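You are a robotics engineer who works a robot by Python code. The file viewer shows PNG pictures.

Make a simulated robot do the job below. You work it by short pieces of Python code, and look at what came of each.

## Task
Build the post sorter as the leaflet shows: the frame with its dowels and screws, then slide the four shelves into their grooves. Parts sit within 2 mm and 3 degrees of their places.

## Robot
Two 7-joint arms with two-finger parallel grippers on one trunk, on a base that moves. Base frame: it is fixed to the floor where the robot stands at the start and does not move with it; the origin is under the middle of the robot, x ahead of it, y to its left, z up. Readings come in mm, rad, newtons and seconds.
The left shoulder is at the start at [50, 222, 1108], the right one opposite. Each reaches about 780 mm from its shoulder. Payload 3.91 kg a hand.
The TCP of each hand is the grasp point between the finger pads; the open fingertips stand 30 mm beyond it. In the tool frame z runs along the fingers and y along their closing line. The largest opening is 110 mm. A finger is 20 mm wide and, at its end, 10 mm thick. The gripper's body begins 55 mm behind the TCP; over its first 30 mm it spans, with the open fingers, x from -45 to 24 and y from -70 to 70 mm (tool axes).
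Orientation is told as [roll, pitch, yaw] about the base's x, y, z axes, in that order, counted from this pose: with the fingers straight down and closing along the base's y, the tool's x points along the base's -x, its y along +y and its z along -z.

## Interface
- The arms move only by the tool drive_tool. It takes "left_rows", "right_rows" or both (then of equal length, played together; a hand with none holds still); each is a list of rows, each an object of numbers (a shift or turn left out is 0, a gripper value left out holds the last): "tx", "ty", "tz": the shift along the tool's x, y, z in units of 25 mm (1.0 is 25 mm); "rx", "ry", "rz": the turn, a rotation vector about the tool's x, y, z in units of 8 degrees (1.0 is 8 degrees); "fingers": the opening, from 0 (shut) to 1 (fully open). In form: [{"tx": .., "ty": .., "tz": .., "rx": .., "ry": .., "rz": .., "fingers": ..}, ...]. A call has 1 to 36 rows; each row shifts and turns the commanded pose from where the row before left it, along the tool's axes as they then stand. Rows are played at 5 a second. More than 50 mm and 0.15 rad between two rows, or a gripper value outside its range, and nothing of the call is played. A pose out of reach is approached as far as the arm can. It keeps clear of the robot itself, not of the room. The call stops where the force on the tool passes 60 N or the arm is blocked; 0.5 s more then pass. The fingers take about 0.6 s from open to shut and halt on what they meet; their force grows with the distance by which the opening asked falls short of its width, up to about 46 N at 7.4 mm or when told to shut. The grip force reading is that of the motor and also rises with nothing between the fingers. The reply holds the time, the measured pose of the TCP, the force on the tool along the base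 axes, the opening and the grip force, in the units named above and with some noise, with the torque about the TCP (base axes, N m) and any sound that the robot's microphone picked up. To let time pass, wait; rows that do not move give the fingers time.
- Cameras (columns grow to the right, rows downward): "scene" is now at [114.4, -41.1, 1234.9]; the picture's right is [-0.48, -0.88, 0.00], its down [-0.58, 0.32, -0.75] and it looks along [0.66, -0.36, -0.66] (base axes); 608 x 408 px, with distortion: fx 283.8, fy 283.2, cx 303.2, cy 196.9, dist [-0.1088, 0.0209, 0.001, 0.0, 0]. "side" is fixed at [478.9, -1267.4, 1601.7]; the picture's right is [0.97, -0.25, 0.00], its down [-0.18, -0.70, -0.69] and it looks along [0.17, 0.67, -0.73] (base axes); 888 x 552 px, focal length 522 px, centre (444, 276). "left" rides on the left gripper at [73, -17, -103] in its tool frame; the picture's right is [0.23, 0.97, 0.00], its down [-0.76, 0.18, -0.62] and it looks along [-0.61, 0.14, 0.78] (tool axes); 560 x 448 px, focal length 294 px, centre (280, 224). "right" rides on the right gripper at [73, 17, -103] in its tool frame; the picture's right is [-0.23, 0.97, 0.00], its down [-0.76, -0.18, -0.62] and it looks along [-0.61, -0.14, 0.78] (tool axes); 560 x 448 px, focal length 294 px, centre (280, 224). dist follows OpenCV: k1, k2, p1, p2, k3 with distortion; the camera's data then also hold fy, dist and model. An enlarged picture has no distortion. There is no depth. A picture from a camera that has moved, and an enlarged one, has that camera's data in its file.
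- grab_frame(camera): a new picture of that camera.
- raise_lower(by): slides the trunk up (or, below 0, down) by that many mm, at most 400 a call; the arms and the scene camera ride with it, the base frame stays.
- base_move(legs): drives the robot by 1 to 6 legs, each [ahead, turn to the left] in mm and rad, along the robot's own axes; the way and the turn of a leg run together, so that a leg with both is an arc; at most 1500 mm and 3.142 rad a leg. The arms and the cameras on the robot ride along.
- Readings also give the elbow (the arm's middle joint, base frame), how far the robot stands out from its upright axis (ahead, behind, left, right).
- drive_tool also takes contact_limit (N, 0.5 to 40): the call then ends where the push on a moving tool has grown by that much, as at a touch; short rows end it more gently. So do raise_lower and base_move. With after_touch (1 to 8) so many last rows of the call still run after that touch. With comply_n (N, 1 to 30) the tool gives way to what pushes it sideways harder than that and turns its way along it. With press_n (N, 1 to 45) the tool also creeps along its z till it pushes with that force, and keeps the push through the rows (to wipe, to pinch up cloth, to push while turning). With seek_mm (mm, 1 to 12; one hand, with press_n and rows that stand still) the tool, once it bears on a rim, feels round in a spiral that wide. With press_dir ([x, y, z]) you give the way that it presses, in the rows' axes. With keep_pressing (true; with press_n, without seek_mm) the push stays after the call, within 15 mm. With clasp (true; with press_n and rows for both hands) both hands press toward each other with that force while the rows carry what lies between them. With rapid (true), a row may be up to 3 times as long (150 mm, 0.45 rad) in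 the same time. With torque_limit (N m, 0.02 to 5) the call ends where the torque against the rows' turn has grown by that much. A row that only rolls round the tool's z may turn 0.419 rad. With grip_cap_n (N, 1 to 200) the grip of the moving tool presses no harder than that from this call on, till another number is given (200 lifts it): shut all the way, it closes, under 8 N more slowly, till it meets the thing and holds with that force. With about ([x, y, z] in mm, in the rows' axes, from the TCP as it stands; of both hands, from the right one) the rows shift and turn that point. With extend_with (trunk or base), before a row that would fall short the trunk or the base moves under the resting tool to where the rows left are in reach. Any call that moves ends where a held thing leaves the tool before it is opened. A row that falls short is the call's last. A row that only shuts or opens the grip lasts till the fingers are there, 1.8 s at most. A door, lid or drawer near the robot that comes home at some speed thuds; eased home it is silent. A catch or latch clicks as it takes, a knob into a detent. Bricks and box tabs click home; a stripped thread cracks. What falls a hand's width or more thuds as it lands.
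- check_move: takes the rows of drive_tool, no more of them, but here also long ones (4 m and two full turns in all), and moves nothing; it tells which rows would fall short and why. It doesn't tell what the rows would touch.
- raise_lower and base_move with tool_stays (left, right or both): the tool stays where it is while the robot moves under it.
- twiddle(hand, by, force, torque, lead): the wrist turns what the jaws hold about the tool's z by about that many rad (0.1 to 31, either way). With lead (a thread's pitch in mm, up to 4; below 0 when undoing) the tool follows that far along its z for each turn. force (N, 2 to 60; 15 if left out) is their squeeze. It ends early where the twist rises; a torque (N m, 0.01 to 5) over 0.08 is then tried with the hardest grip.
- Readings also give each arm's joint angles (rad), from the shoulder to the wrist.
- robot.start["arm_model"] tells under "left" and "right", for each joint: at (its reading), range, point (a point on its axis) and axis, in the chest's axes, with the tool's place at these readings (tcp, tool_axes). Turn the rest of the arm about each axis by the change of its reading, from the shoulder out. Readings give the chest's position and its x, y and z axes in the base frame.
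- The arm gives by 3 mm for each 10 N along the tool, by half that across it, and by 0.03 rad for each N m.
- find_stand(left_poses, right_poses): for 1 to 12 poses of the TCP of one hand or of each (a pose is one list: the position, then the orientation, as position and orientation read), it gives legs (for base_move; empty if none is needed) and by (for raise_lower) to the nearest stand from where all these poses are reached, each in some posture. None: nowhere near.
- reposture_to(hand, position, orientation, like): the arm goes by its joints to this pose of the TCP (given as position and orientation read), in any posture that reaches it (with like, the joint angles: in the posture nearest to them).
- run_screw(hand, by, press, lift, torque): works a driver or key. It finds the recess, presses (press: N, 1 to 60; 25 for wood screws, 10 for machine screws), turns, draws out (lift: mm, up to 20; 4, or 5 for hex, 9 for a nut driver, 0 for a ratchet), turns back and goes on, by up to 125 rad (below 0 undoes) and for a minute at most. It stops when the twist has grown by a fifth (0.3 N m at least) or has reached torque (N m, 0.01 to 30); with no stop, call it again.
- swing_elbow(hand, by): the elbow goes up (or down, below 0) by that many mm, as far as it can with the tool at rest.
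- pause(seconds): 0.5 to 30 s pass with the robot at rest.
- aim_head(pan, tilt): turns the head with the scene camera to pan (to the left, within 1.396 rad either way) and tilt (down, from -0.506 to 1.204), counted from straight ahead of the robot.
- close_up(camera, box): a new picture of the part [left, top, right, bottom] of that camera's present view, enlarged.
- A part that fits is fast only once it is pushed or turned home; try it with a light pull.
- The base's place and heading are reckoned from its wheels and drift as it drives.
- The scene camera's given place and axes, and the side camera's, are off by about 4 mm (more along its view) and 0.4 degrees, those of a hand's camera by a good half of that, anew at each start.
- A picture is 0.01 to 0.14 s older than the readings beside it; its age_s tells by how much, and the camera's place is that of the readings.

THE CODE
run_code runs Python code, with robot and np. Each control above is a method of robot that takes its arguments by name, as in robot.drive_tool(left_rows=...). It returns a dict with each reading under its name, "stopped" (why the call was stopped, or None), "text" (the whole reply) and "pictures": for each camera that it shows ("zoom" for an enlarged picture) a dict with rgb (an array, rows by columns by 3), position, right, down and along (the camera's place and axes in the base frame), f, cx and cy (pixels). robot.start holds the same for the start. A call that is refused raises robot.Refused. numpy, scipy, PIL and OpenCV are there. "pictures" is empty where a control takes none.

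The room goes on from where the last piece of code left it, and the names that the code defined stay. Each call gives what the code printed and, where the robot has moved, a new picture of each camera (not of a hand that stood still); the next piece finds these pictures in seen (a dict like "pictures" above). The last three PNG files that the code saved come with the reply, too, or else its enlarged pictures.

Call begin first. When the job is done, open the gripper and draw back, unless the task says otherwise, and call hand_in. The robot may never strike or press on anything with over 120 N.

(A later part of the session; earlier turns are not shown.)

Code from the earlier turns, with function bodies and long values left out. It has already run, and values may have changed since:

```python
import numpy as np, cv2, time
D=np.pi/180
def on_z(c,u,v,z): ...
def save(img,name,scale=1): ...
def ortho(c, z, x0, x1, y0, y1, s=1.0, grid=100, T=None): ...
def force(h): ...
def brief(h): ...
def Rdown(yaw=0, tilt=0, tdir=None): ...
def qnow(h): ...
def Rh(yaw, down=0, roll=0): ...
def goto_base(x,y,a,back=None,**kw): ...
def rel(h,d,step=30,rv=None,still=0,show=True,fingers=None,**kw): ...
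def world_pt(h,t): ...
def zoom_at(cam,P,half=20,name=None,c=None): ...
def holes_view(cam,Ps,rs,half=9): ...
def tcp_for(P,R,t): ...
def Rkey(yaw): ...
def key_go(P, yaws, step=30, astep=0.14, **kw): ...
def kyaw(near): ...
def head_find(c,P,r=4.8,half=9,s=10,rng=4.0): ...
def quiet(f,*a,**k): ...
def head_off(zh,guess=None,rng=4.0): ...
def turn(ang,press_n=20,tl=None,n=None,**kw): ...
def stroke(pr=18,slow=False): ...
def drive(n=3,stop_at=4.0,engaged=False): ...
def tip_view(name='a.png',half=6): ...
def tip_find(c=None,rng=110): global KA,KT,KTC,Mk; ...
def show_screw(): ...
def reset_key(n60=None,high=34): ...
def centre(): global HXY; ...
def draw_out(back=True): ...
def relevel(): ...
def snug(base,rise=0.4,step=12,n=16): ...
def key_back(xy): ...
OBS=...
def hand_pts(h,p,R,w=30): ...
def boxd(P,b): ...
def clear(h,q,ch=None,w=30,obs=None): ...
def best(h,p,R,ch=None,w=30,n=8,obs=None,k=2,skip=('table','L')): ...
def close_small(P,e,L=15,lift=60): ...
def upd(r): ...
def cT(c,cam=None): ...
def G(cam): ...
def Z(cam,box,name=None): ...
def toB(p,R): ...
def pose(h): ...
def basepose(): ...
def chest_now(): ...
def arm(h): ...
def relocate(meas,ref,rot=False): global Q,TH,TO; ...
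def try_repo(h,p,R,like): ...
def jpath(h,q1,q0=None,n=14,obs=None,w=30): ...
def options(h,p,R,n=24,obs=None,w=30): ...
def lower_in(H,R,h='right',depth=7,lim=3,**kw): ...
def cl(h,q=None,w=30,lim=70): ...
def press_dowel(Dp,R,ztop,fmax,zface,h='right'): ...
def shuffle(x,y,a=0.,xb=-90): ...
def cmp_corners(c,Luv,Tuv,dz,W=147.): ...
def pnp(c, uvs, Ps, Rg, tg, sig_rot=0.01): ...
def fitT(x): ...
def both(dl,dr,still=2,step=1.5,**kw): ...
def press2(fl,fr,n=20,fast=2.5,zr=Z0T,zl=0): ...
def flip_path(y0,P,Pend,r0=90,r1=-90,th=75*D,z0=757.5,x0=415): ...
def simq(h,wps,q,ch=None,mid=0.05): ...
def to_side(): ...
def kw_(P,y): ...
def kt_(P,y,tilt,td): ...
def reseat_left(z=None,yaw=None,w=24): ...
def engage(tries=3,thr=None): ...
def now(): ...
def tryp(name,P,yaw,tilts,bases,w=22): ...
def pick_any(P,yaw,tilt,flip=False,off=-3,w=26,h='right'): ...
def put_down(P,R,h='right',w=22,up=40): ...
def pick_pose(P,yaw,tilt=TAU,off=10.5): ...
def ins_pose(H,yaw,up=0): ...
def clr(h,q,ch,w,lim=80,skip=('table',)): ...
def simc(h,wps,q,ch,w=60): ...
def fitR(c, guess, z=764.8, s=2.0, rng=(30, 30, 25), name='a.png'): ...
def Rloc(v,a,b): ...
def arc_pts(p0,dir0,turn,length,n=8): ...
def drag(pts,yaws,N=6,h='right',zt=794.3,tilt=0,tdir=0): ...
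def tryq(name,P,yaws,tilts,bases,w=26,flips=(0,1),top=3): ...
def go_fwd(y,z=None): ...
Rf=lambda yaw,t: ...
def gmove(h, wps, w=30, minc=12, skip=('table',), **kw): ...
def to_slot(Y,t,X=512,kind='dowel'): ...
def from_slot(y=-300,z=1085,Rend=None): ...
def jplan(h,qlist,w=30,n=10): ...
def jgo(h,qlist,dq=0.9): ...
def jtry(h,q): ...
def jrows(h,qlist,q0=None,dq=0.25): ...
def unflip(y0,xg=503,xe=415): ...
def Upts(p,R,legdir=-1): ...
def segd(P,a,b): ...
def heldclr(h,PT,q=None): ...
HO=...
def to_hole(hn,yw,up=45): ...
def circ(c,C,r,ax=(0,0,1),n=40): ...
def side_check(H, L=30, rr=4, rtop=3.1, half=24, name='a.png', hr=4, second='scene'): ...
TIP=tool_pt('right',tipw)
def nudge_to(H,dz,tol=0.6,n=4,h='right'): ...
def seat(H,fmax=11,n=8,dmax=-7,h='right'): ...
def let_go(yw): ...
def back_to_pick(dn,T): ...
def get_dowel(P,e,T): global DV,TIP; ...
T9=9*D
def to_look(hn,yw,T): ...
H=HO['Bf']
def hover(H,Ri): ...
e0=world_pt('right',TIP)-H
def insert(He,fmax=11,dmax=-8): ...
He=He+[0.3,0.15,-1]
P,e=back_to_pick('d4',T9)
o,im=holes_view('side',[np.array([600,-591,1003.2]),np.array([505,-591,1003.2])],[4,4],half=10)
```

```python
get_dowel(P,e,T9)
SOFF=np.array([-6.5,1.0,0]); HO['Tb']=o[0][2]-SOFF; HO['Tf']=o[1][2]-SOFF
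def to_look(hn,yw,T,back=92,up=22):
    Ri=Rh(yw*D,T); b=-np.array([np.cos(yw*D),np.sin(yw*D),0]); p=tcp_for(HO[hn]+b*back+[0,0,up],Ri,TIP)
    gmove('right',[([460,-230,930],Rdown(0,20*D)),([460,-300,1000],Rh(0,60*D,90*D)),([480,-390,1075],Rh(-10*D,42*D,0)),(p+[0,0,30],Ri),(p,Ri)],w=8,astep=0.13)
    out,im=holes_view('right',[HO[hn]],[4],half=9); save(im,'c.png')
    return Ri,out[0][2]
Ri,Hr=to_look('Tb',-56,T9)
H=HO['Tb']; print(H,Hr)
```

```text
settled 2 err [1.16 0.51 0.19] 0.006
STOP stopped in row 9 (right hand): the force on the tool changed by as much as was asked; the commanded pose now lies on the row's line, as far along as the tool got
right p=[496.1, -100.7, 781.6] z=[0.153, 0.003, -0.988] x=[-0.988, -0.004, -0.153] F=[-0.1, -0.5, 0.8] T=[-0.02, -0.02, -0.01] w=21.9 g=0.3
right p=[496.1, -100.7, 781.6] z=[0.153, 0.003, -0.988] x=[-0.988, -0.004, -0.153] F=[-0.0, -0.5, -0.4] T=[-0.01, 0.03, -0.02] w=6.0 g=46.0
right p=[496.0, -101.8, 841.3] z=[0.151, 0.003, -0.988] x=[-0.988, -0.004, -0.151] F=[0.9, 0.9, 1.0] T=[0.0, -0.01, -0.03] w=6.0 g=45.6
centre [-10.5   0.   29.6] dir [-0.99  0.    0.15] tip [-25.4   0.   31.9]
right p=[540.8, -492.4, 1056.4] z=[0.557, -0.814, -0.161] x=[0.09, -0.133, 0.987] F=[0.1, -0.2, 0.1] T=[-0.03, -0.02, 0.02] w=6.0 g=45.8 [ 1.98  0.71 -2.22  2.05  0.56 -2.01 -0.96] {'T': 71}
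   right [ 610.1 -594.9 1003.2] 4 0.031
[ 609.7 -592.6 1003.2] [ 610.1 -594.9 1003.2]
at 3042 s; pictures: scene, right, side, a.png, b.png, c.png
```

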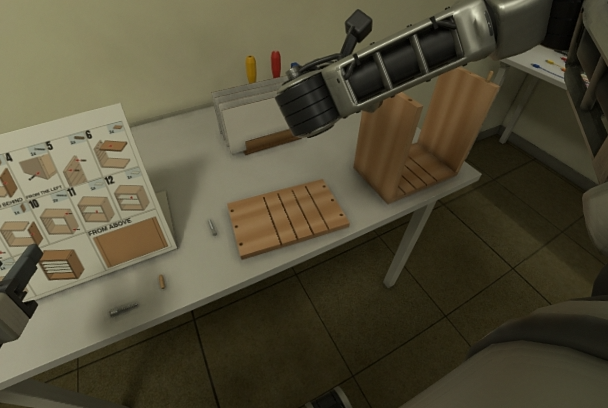

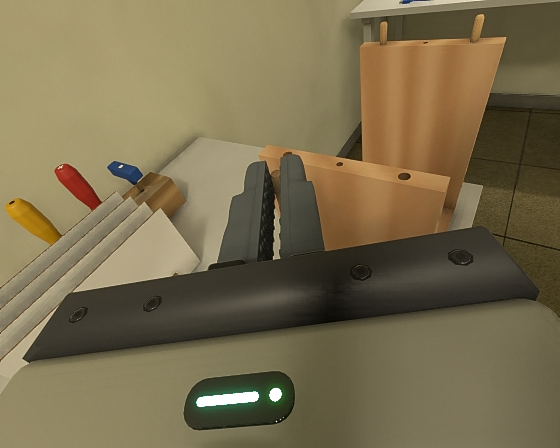

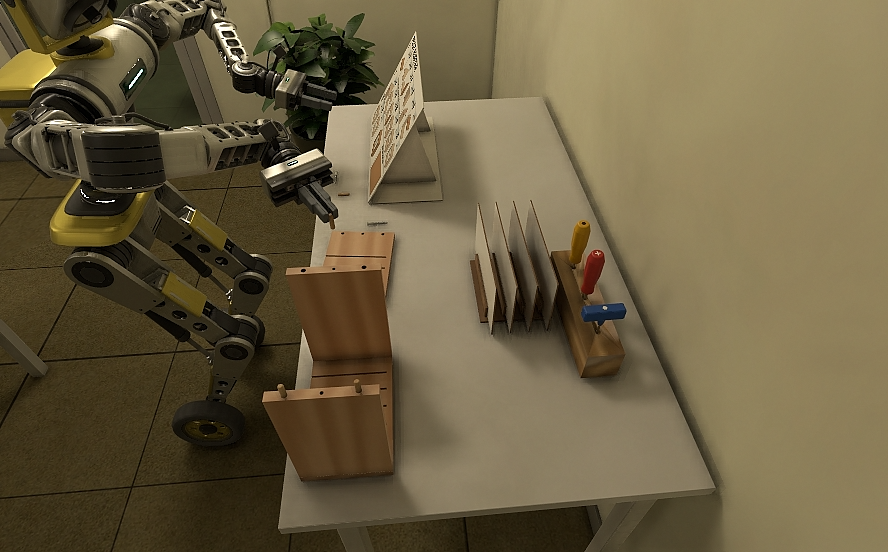

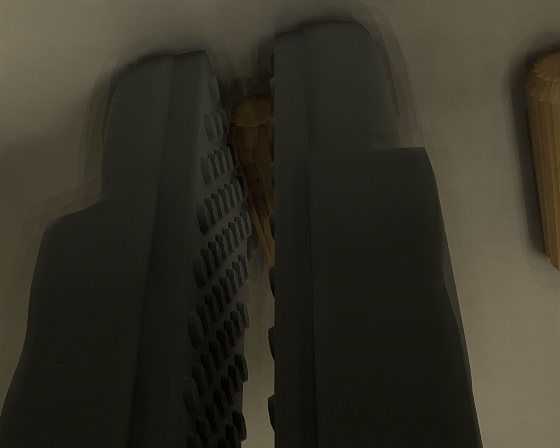

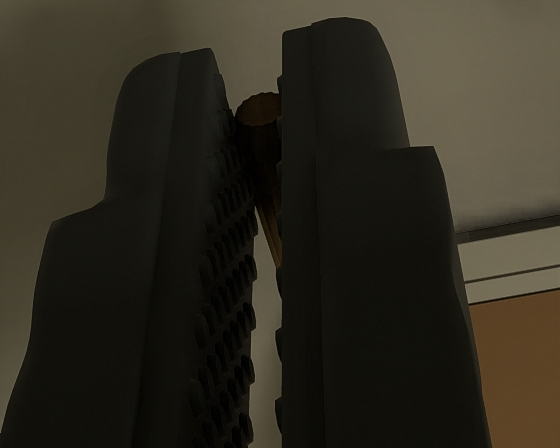

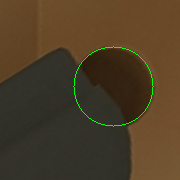

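```python
H=np.array([609.2,-593.2,1003.2]); hover(H,Ri)
v,Hs_,dz=side_check(H,second='scene',rtop=2.5)
```

```text
right p=[593.6, -573.1, 1057.6] z=[0.555, -0.817, -0.155] x=[0.09, -0.126, 0.988] F=[-0.0, 0.1, -0.8] T=[-0.01, -0.0, -0.01] w=6.0 g=45.6 [ 2.    0.83 -2.28  1.84  0.44 -1.72 -1.1 ] {'T': 29}
settled 1 err [ 0.73 -0.22  0.14] 0.005
{'T': 23}
   side [ 603.1 -591.6 1003.2] 4.2 0.032
tip-hole (arm) [-0.71  0.15  5.92] px/mm 15.0
at 3045 s; pictures: scene, right, side, a.png
```

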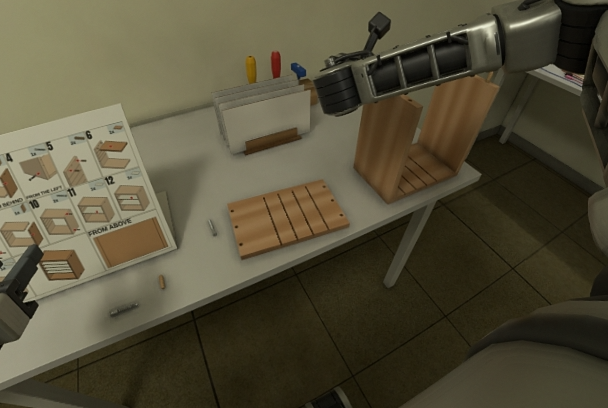

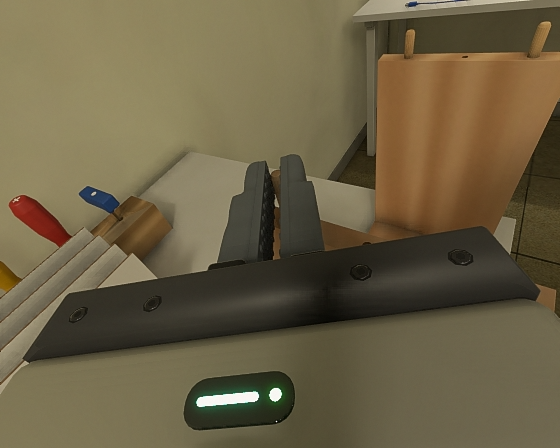

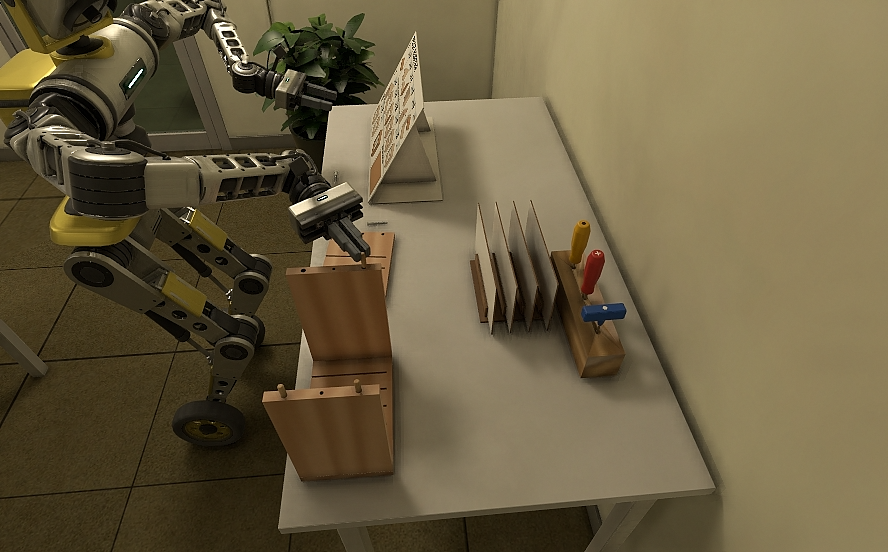

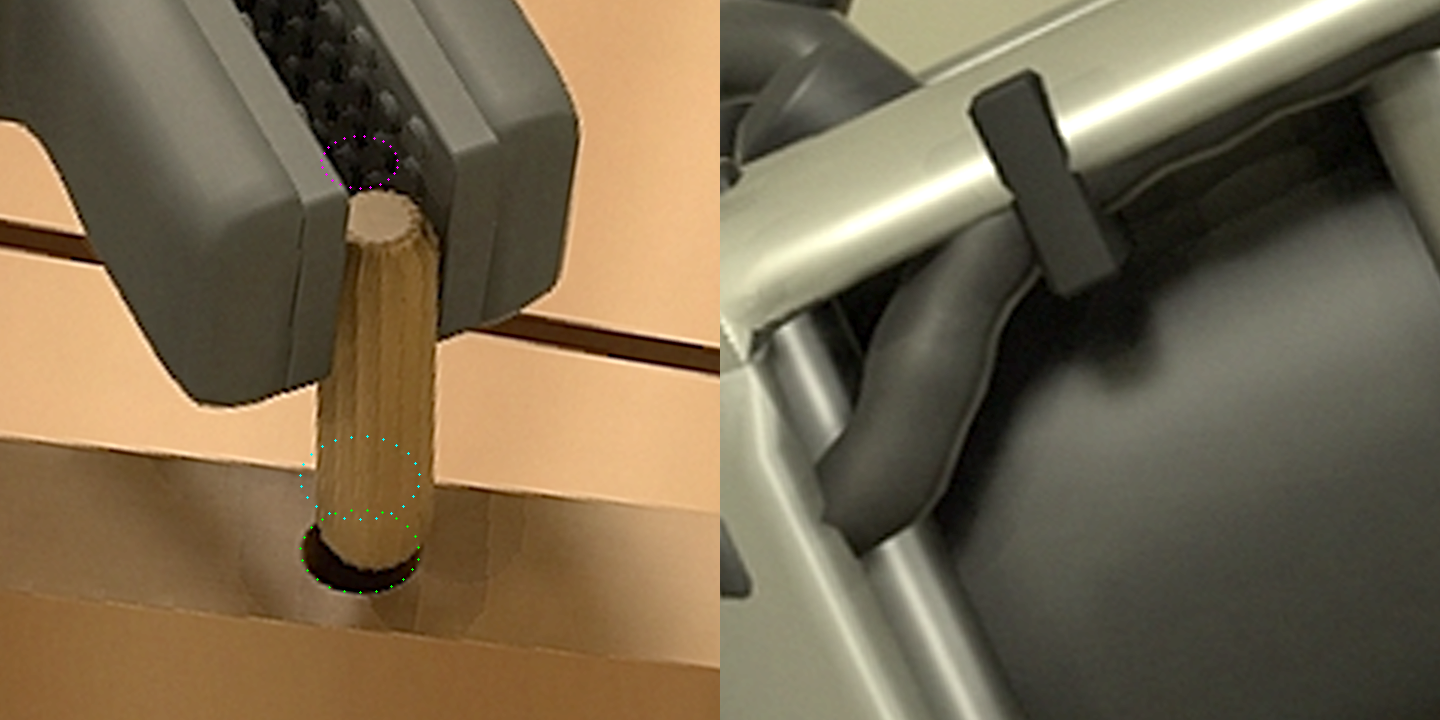

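```python
He=np.array([607.6,-591.1,1006.4]); e=insert(He)
v,Hs_,dz=side_check(H,second=None,rtop=2.5)
```

```text
start [0.5 0.4 0.9]
touch [ 0.8  1.  -5.2] [0.2 0.9 2.4]
   side [ 603.6 -591.9 1003.2] 4.2 0.033
tip-hole (arm) [-0.82  3.06 -1.97] px/mm 15.0
at 3049 s; pictures: scene, right, side, a.png
```

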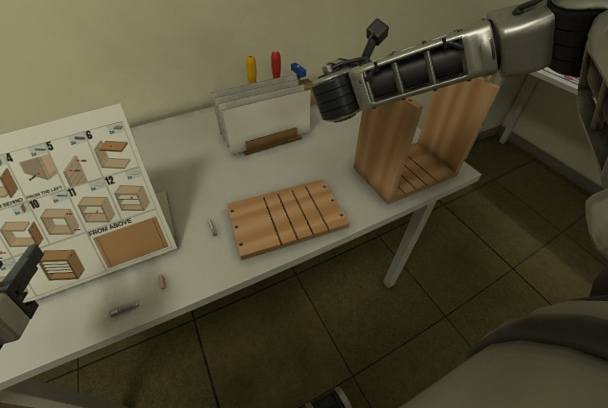

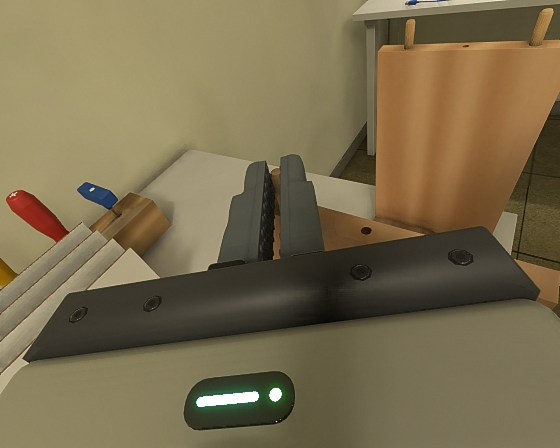

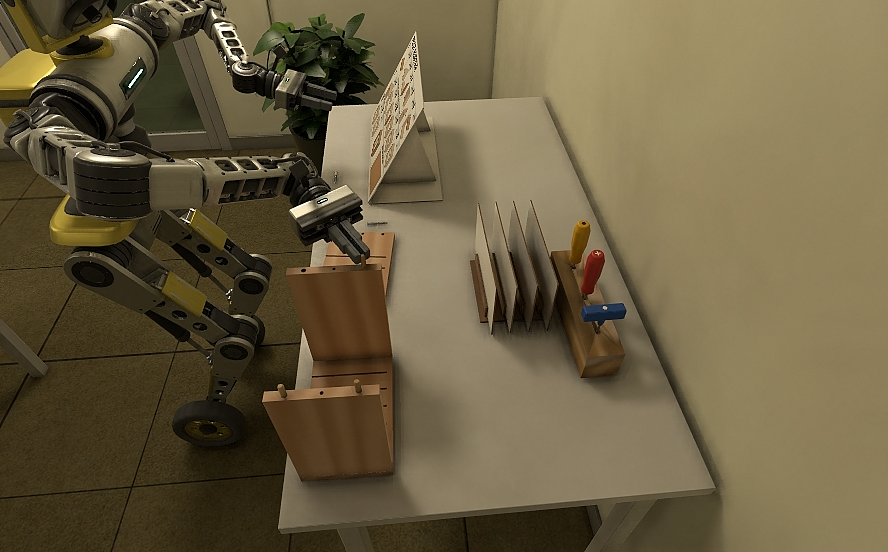

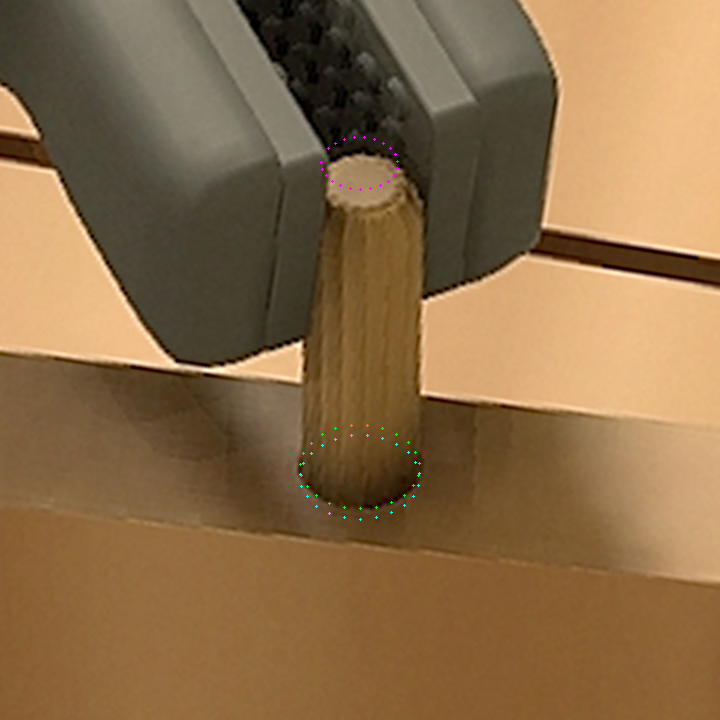

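```python
seat(He,fmax=11,dmax=-8.5)
let_go(-56)
OBS['dTb']=([603,-598,1003],[615,-586,1027])
P,e=back_to_pick('d7',T9)
o,im=holes_view('side',[np.array([508,-590,1003.2])],[4],half=10); save(im,'a.png')
```

```text
[ 0.8  1.  -4.9] [ 0.1 -0.7  4.5] 6.0 []
[ 1.4  1.5 -4.3] [1.1 1.5 4.8] 6.0 []
[-0.1  0.8 -7.1] [ 0.1 -1.3  5.4] 6.0 []
[ 0.4  0.5 -7.7] [0.3 0.3 8.3] 6.0 []
[ 0.7  1.8 -9.7] [-0.5  0.4  6.2] 6.0 []
right p=[488.6, -58.9, 843.8] z=[0.152, 0.006, -0.988] x=[-0.988, -0.002, -0.152] F=[0.1, 0.4, 0.1] T=[0.0, 0.04, -0.02] w=22.1 g=0.0 [ 1.38 -0.12 -1.67  1.29  1.25 -1.41  1.42] {}
dowel [512.49 -67.95] dir -179.7 len 31.7 wid 7.6
   side [ 508.6 -589.5 1003.2] 4 0.05
at 3071 s; pictures: scene, right, side, c.png, a.png
```

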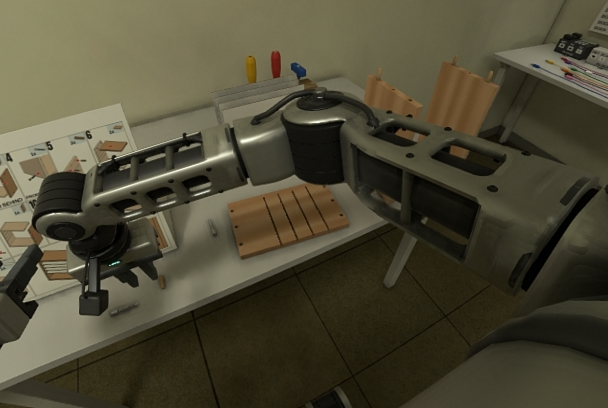

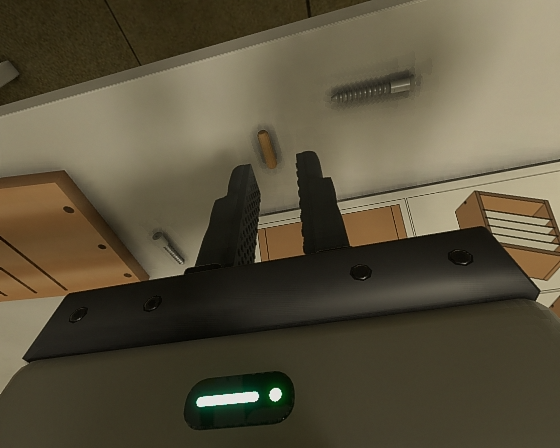

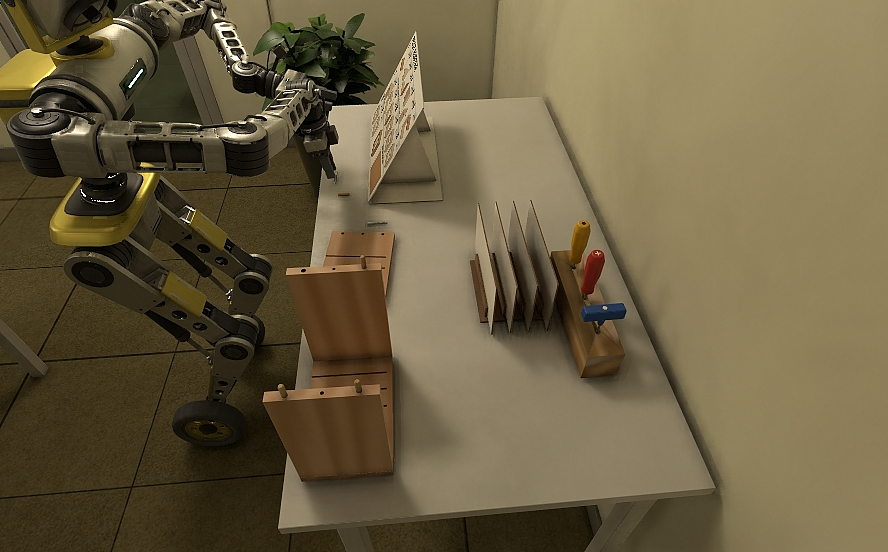

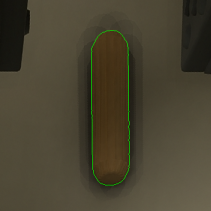

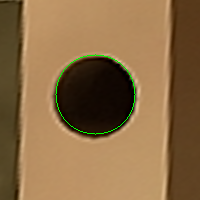

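```python
get_dowel(P,e,T9)
H=np.array([513.2,-588.6,1003.2]); SOFF=o[0][2]-H
gmove('right',[([460,-230,930],Rdown(0,20*D)),([460,-300,1000],Rh(0,60*D,90*D)),([480,-390,1075],Rh(-10*D,42*D,0))],w=8,astep=0.13)
for yw in (-20,-10,0,10):
    Ri=Rh(yw*D,T9); print(yw); simc('right',[(tcp_for(H+[0,0,50],Ri,TIP),Ri),(tcp_for(H+[0,0,-8],Ri,TIP),Ri)],qnow('right'),None,w=8)
```

```text
settled 2 err [ 0.37 -0.83  0.99] 0.0045
STOP stopped in row 9 (right hand): the force on the tool changed by as much as was asked; the commanded pose now lies on the row's line, as far along as the tool got
right p=[498.4, -69.1, 781.4] z=[0.153, 0.003, -0.988] x=[-0.988, -0.003, -0.153] F=[0.6, 0.2, 0.3] T=[-0.01, -0.01, -0.02] w=22.1 g=0.1
right p=[498.4, -69.1, 781.4] z=[0.153, 0.002, -0.988] x=[-0.988, -0.003, -0.153] F=[0.6, 0.3, 0.5] T=[0.01, 0.0, -0.02] w=6.1 g=46.0
right p=[499.0, -68.4, 841.7] z=[0.151, 0.004, -0.988] x=[-0.988, -0.005, -0.151] F=[-0.1, -0.4, -0.5] T=[-0.04, -0.03, 0.0] w=6.1 g=46.3
centre [-9.7  0.  29.2] dir [-0.99  0.    0.15] tip [-24.5   0.   31.5]
right p=[481.6, -390.3, 1076.7] z=[0.734, -0.127, -0.667] x=[0.658, -0.109, 0.745] F=[-0.3, -0.1, 0.4] T=[0.02, 0.01, 0.0] w=6.1 g=46.4 [ 2.2   1.04 -1.93  2.41  1.07 -1.42 -1.59] {}
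-20
  [ 488. -579. 1082.] [ 1.82  1.72 -1.89  2.42  0.09 -1.04 -1.64] 0.0 0.01 {'T': 65} elb [  75. -682. 1120.]
  [ 488. -579. 1024.] [ 1.56  1.67 -1.9   2.37 -0.2  -1.04 -1.39] 0.0 0.11 {'T': 6} elb [  88. -683. 1126.]
-10
  [ 486. -584. 1082.] [ 1.86  1.84 -1.9   2.37  0.18 -0.71 -1.79] 0.0 0.02 {'T': 65} elb [  42. -676. 1108.]
  [ 486. -584. 1024.] [ 1.64  1.79 -1.96  2.32 -0.25 -0.7  -1.42] 0.0 0.16 {'T': 5} elb [  52. -679. 1121.]
0
  [ 486. -589. 1082.] [ 1.89  1.92 -1.9   2.28  0.43 -0.41 -2.08] 0.0 0.03 {'T': 64} elb [  21. -670. 1099.]
  [ 486. -589. 1024.] [ 1.88  1.9  -2.12  2.24 -0.15 -0.36 -1.6 ] 0.0 0.25 {'T': 6} elb [  25. -671. 1098.]
10
  [ 486. -593. 1082.] [ 1.5   1.91 -1.59  2.16  0.91 -0.09 -2.5 ] 0.0 0.04 {'T': 65} elb [  18. -671. 1137.]
  [ 486. -593. 1024.] [ 1.92  1.93 -2.11  2.12  0.55 -0.06 -2.33] 0.0 0.37 {'T': 8} elb [  19. -668. 1092.]
at 3086 s; pictures: scene, right, side, a.png, b.png
```

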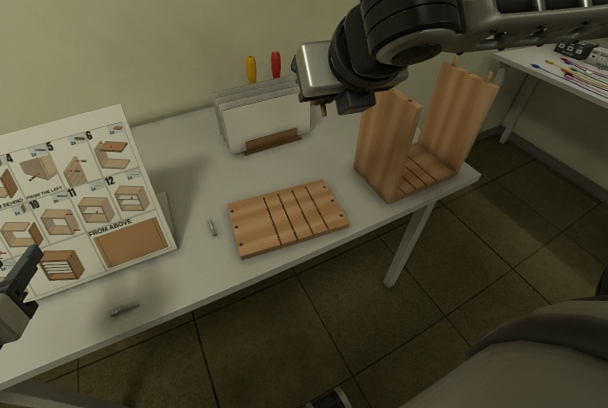

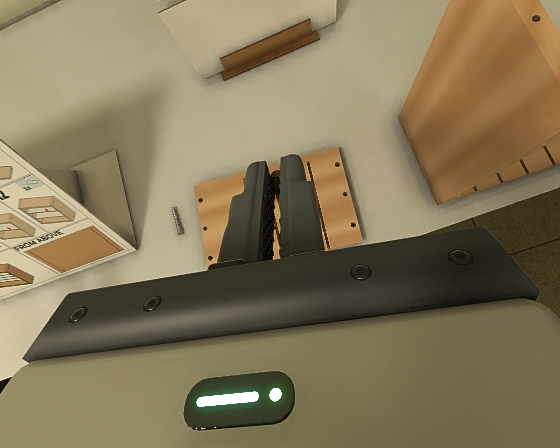

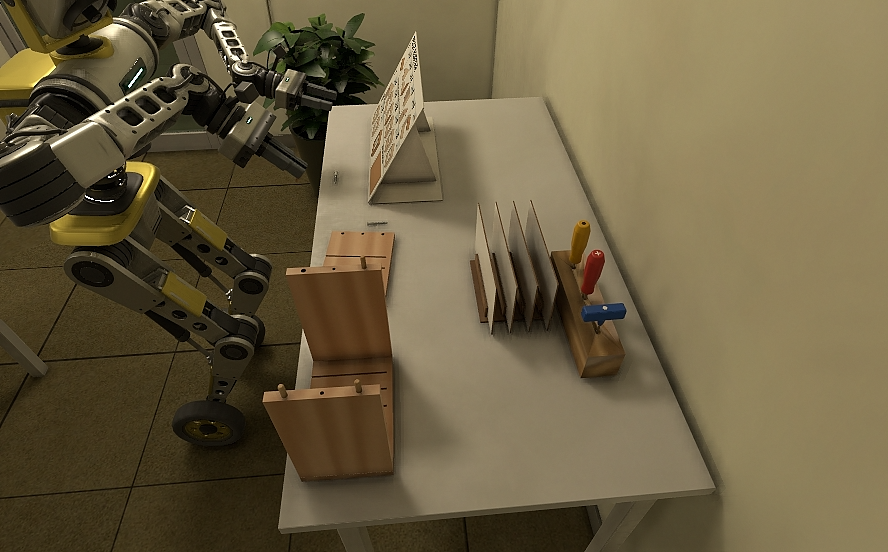

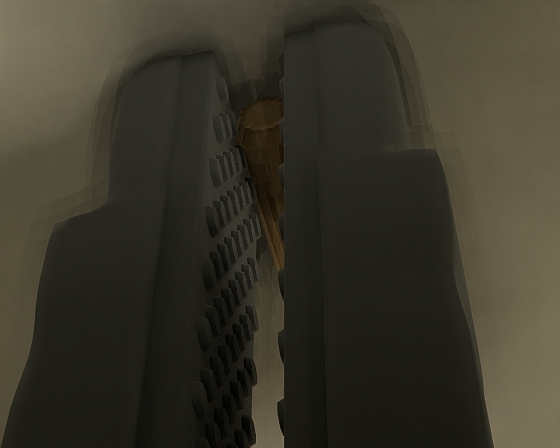

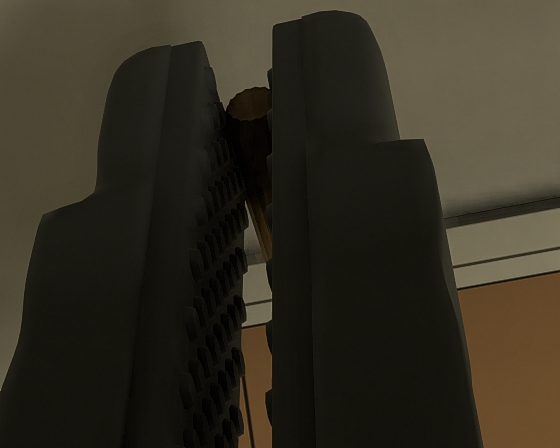

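```python
Ri=Rh(-3*D,T9)
gmove('right',[([500,-500,1095],Rh(-5*D,28*D,0)),(tcp_for(H+[0,0,55],Ri,TIP),Ri)],w=8)
hover(H+[0,0,2],Ri)
v,Hs_,dz=side_check(H,second='scene',rtop=2.5)
```

```text
right p=[486.5, -587.7, 1085.3] z=[0.987, -0.045, -0.152] x=[0.152, -0.014, 0.988] F=[-0.9, -0.9, -0.2] T=[-0.01, -0.0, -0.01] w=6.1 g=45.9 [ 2.16  1.94 -2.09  2.3   0.49 -0.53 -2.18] {'T': 69}
right p=[486.5, -586.1, 1060.0] z=[0.986, -0.056, -0.154] x=[0.154, -0.008, 0.988] F=[-0.3, -0.2, -0.1] T=[0.01, 0.0, 0.02] w=6.1 g=45.7 [ 2.19  1.96 -2.21  2.3   0.33 -0.52 -2.09] {'T': 43}
settled 1 err [-0.17  0.08  0.57] 0.0013
{'T': 24}
   side [ 508.3 -589.7 1003.2] 4 0.044
tip-hole (arm) [ 0.15 -0.08  7.41] px/mm 15.0
at 3091 s; pictures: scene, right, side, a.png
```

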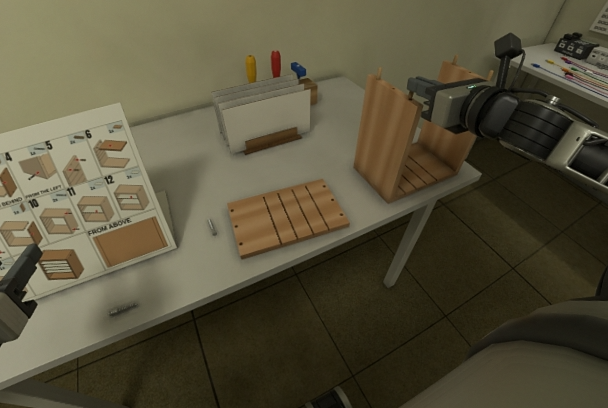

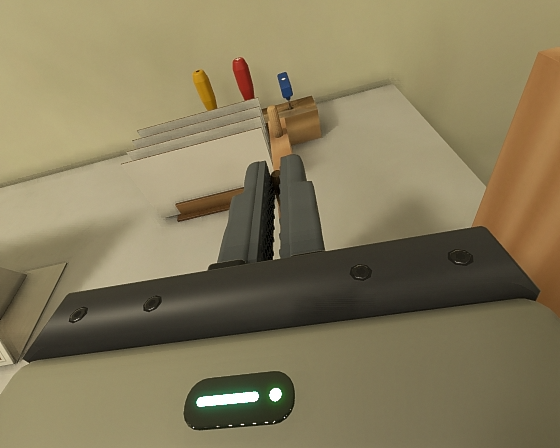

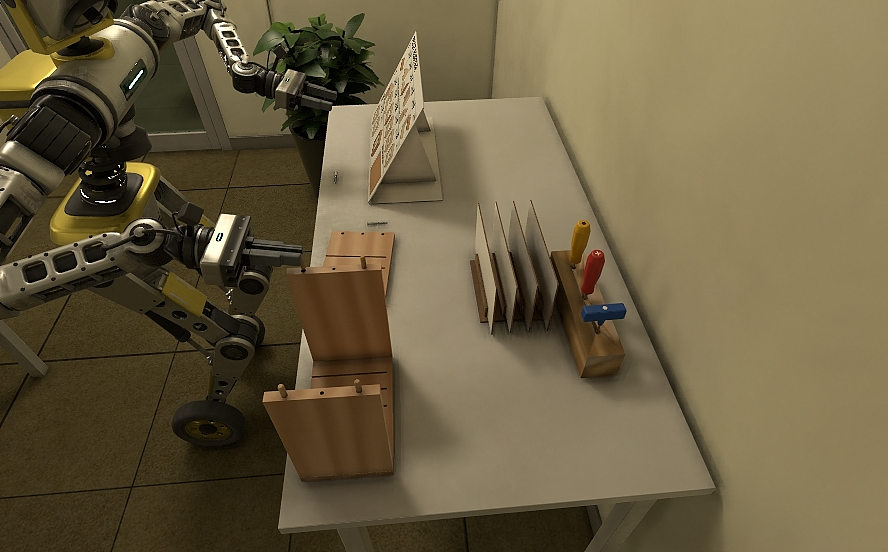

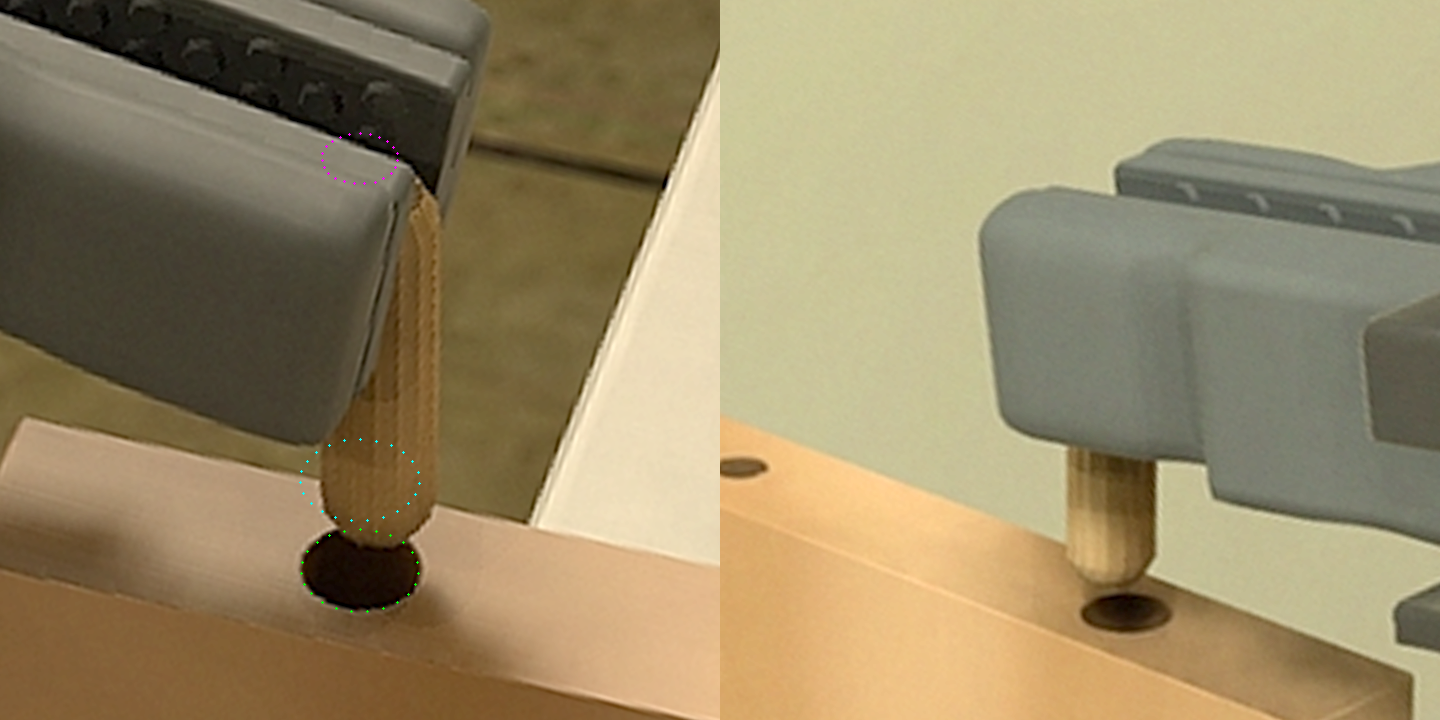

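```python
He=H+np.array([-0.85,-0.85,3.6]); e=insert(He)
v,Hs_,dz=side_check(H,second='scene',rtop=2.5)
```

```text
start [-0.6  0.1  1.4]
touch [ 0.1 -0.1 -4. ] [ 2.9 -0.2  2.7]
   side [ 509.  -589.4 1003.2] 4 0.029
tip-hole (arm) [-0.76 -1.   -0.44] px/mm 15.0
at 3096 s; pictures: scene, right, side, a.png
```

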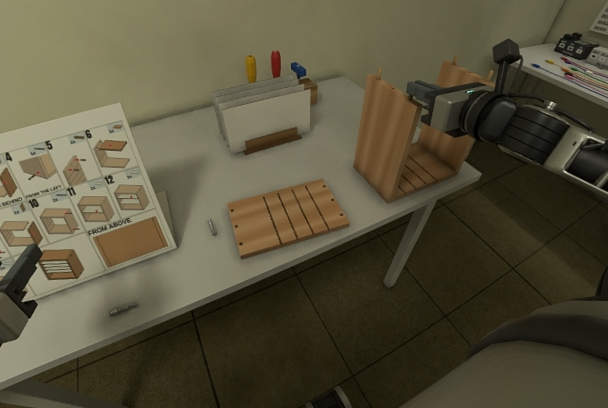

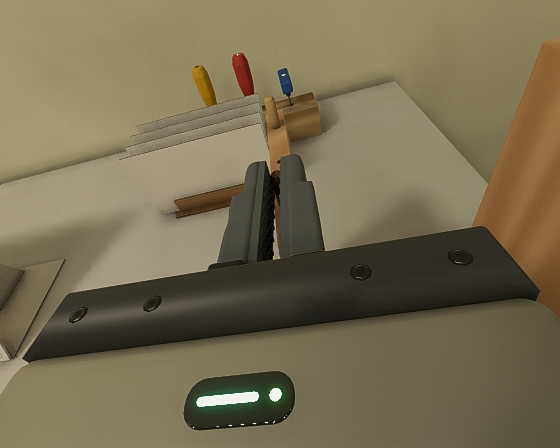

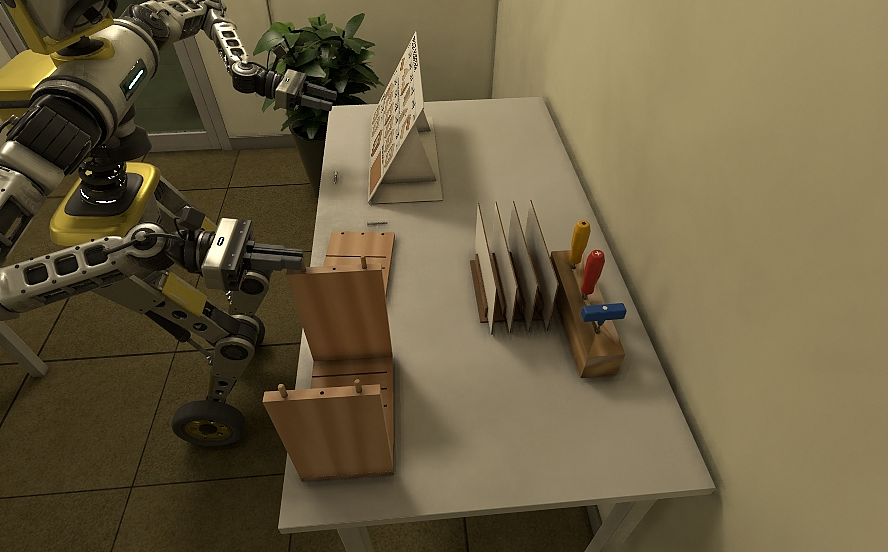

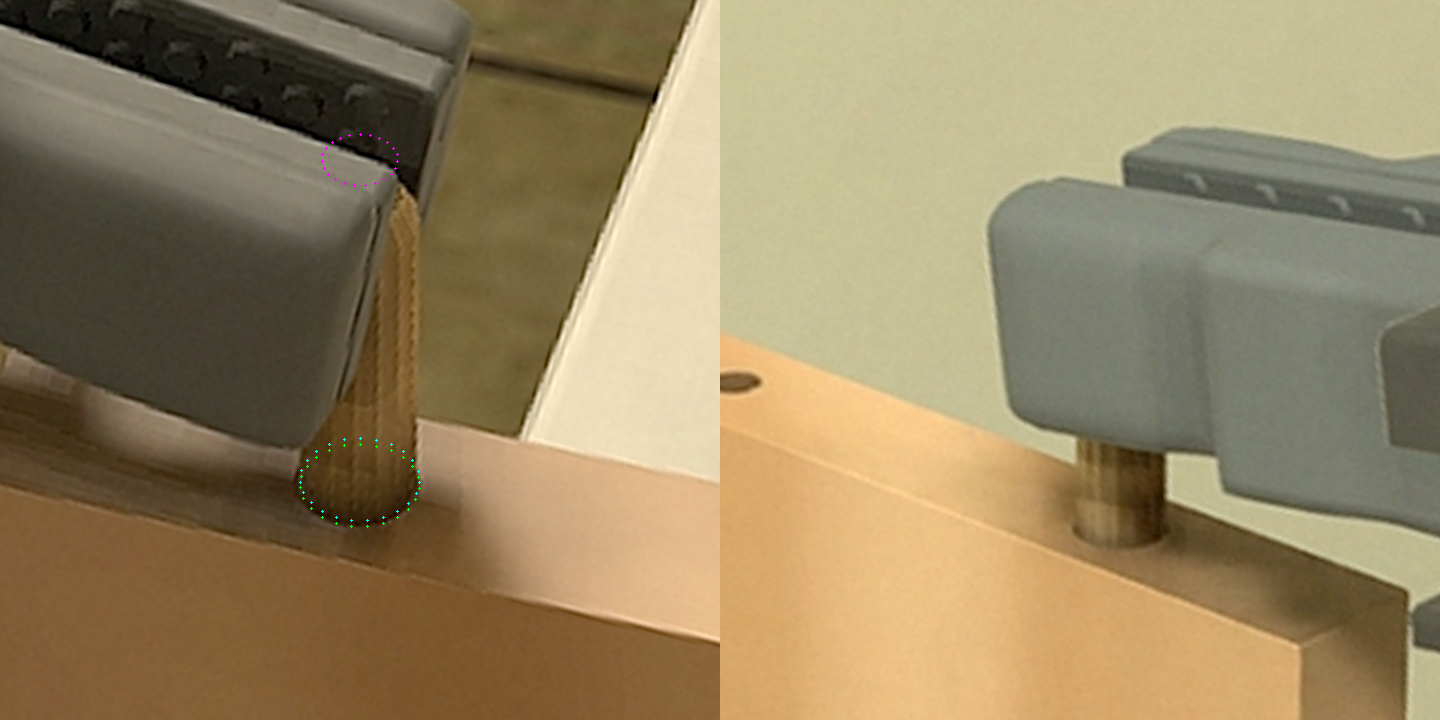

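```python
seat(He,fmax=11,dmax=-8.5)
let_go(-3)
OBS['dTf']=([507,-595,1003],[519,-583,1027])
r=upd(robot.raise_lower(by=float(1237-chest_now()[0][2]))); print(chest_now()[0],brief('right'))
gmove('left',[([470,60,1140],Rh(-8*D,20*D))],w=45)
gmove('right',[([470,-540,1170],Rh(0,35*D,0)),([440,-480,1130],Rh(0,75*D,0))],w=22)
```

```text
[-0.4 -0.5 -4.9] [-0.7  0.5  4.6] 6.1 []
[ 0.6  0.1 -5.3] [1.1 1.7 5.8] 6.1 []
[ 0.3 -1.2 -6.8] [-1.6  0.5  4.6] 6.1 []
[ 0.5 -0.4 -9.7] [ 2.5 -0.1  3.6] 6.1 []
[  58.94 -162.2  1235.7 ] right p=[453.8, -586.5, 1186.6] z=[0.986, -0.047, -0.161] x=[0.161, -0.008, 0.987] F=[0.1, 0.2, 0.3] T=[0.01, -0.02, 0.01] w=22.3 g=0.1
CHECK: left hand would fall short: row 1 (row 1: joint 4 at its end (1 is at the shoulder); short by 69.0 mm and 0.07 rad; the last pose is in reach with the trunk moved by -200.0 mm; with extend_with the robot looks for a place from which the rows are in reach)
Traceback (most recent call last):
  File "code323", line 5, in <module>
    gmove('left',[([470,60,1140],Rh(-8*D,20*D))],w=45)
    ~~~~~^^^^^^^^^^^^^^^^^^^^^^^^^^^^^^^^^^^^^^^^^^^^^
  File "code263", line 9, in gmove
    r=move(h,[(p,R)],show=False,**kw)
  File "code17", line 20, in move
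    if chk!='warn': raise RuntimeError('not reachable')
                    ^^^^^^^^^^^^^^^^^^^^^^^^^^^^^^^^^^^
RuntimeError: not reachable
at 3107 s; pictures: scene, right, left, side
```

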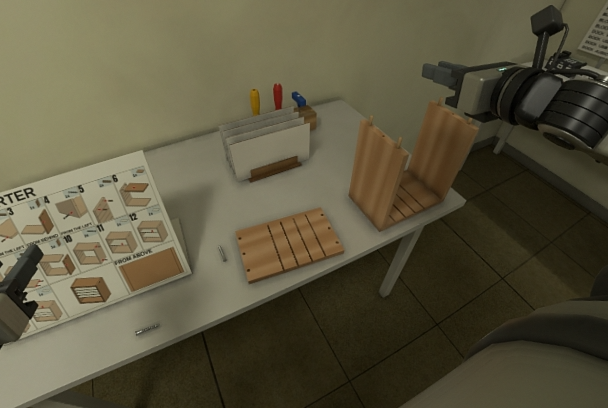

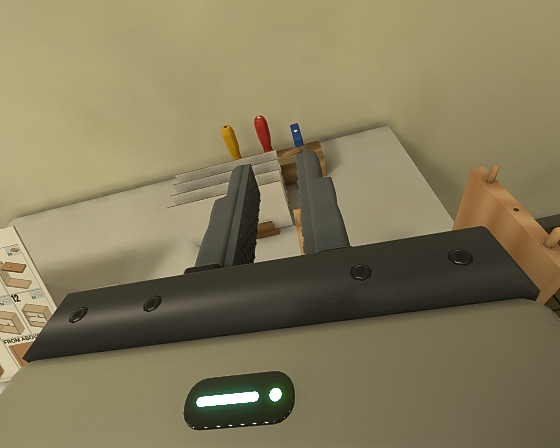

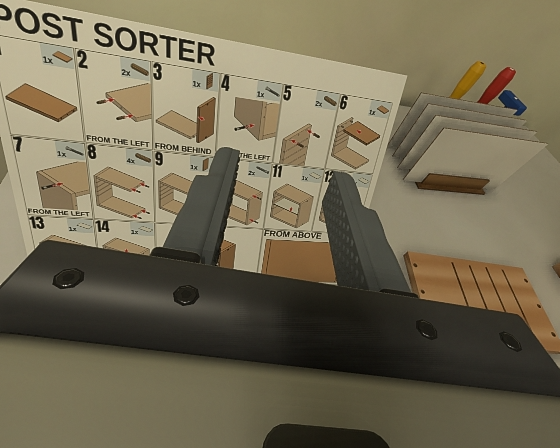

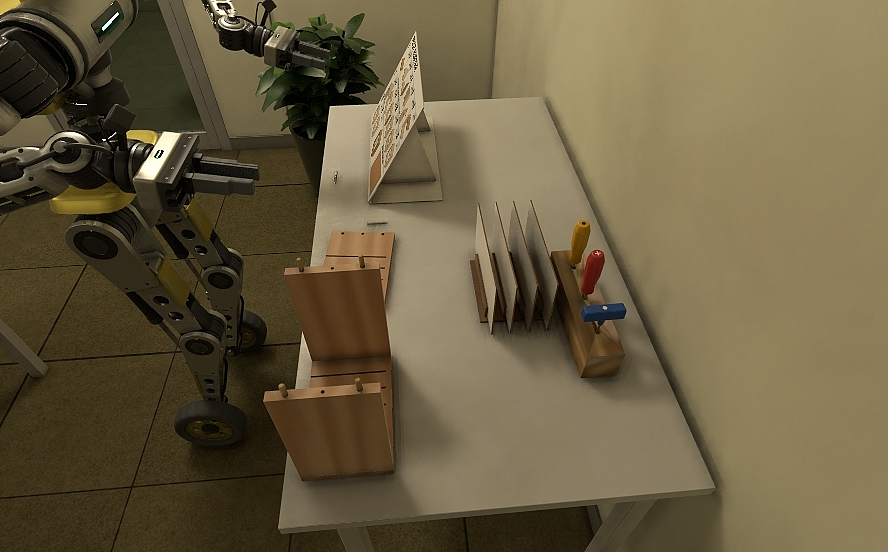

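```python
gmove('left',[([490,60,1120],Rh(-8*D,50*D))],w=45)
gmove('right',[([480,-560,1170],Rh(0,35*D,0)),([450,-480,1130],Rh(0,75*D,0))],w=22)
r=goto_base(110,-450,0.,back=False)
r=upd(robot.aim_head(pan=-0.35,tilt=0.75))
print(brief('left')); print(brief('right'),np.round(qnow('right'),2))
```

```text
left p=[488.4, 61.0, 1121.4] z=[0.642, -0.089, -0.762] x=[0.754, -0.111, 0.648] F=[0.2, 0.0, -0.1] T=[0.02, 0.0, 0.01] w=44.8 g=0.2 [ 1.21  1.2  -1.04  2.38  1.02 -1.41 -2.14] {}
right p=[446.9, -482.8, 1127.8] z=[0.26, -0.007, -0.966] x=[0.966, 0.001, 0.26] F=[-0.4, 0.3, 0.2] T=[0.01, -0.01, 0.0] w=22.3 g=0.0 [ 1.72  1.33 -1.47  2.14  1.54 -1.58 -2.35] {}
legs [[0.0, -1.381], [295.088, 0.0], [0.0, 1.395]]
stopped None base [ 114.92 -460.29   -0.02]
left p=[543.0, -237.2, 1122.0] z=[0.638, -0.087, -0.765] x=[0.758, -0.101, 0.644] F=[0.3, 0.3, 1.0] T=[-0.06, -0.0, 0.0] w=44.8 g=0.1
right p=[499.4, -780.8, 1129.3] z=[0.258, -0.003, -0.966] x=[0.966, -0.001, 0.258] F=[-0.1, 0.8, 0.5] T=[0.01, 0.02, 0.02] w=22.3 g=0.0 [ 1.71  1.32 -1.47  2.13  1.54 -1.58 -2.36]
at 3122 s; pictures: scene, right, left, side
```

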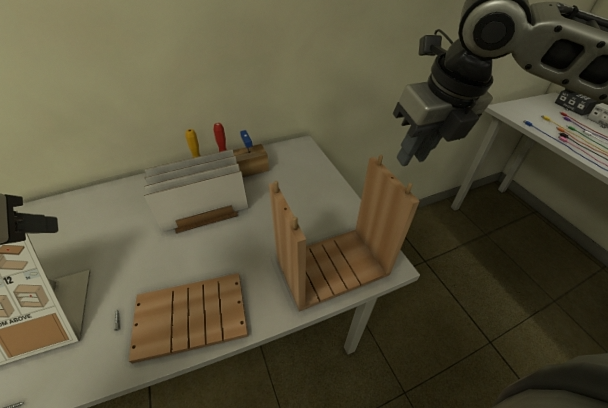

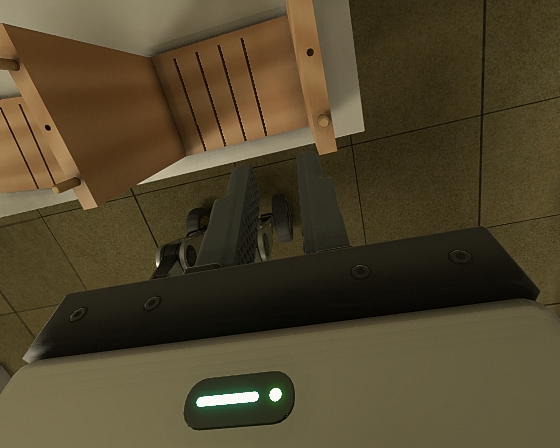

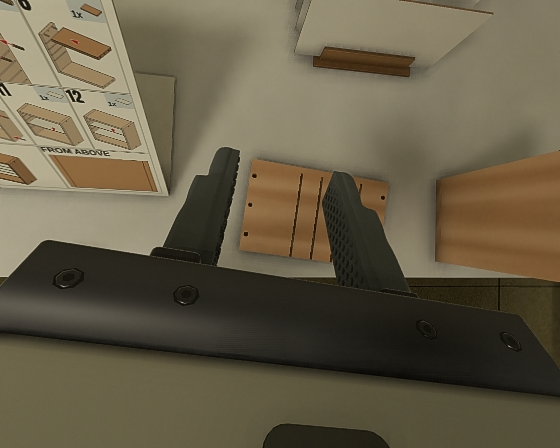

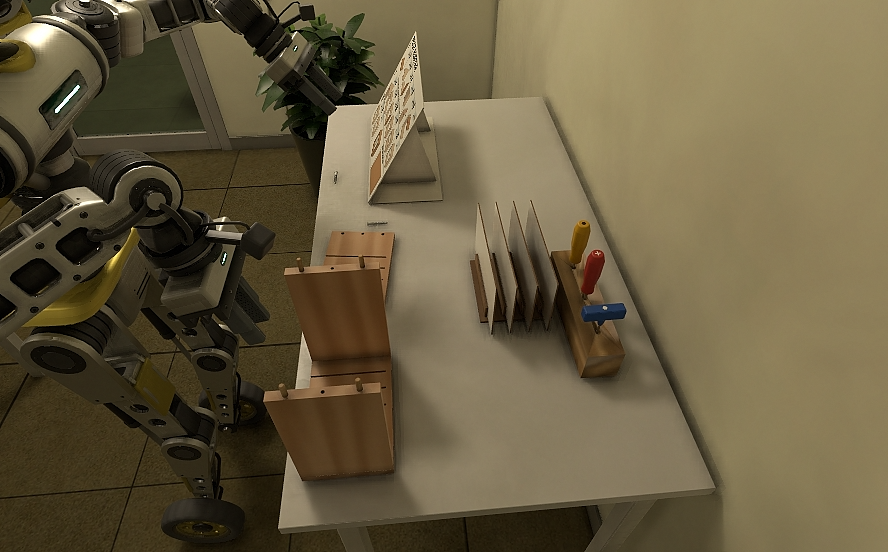

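```python
c=G('right'); print(on_z(c,310,52,1004.5).round(1),on_z(c,48,128,1004.5).round(1),'corner',on_z(c,364,131,750).round(1))
cz=zoom_at('right',on_z(c,364,131,750),25); save(ortho(cz,750,420,480,-915,-855,8,10),'b.png')
out,im=holes_view('right',[on_z(c,310,52,1004.5),on_z(c,48,128,1004.5)],[2.5,2.5],half=9); save(im,'a.png')
```

```text
[ 570.3 -810.6 1004.5] [ 565.7 -591.1 1004.5] corner [ 467.8 -888.7  750. ]
   right [ 570.06 -810.69 1004.5 ] 2.3 0.05
   right [ 566.11 -591.25 1004.5 ] 2.3 0.05
at 3122 s; pictures: b.png, a.png
```

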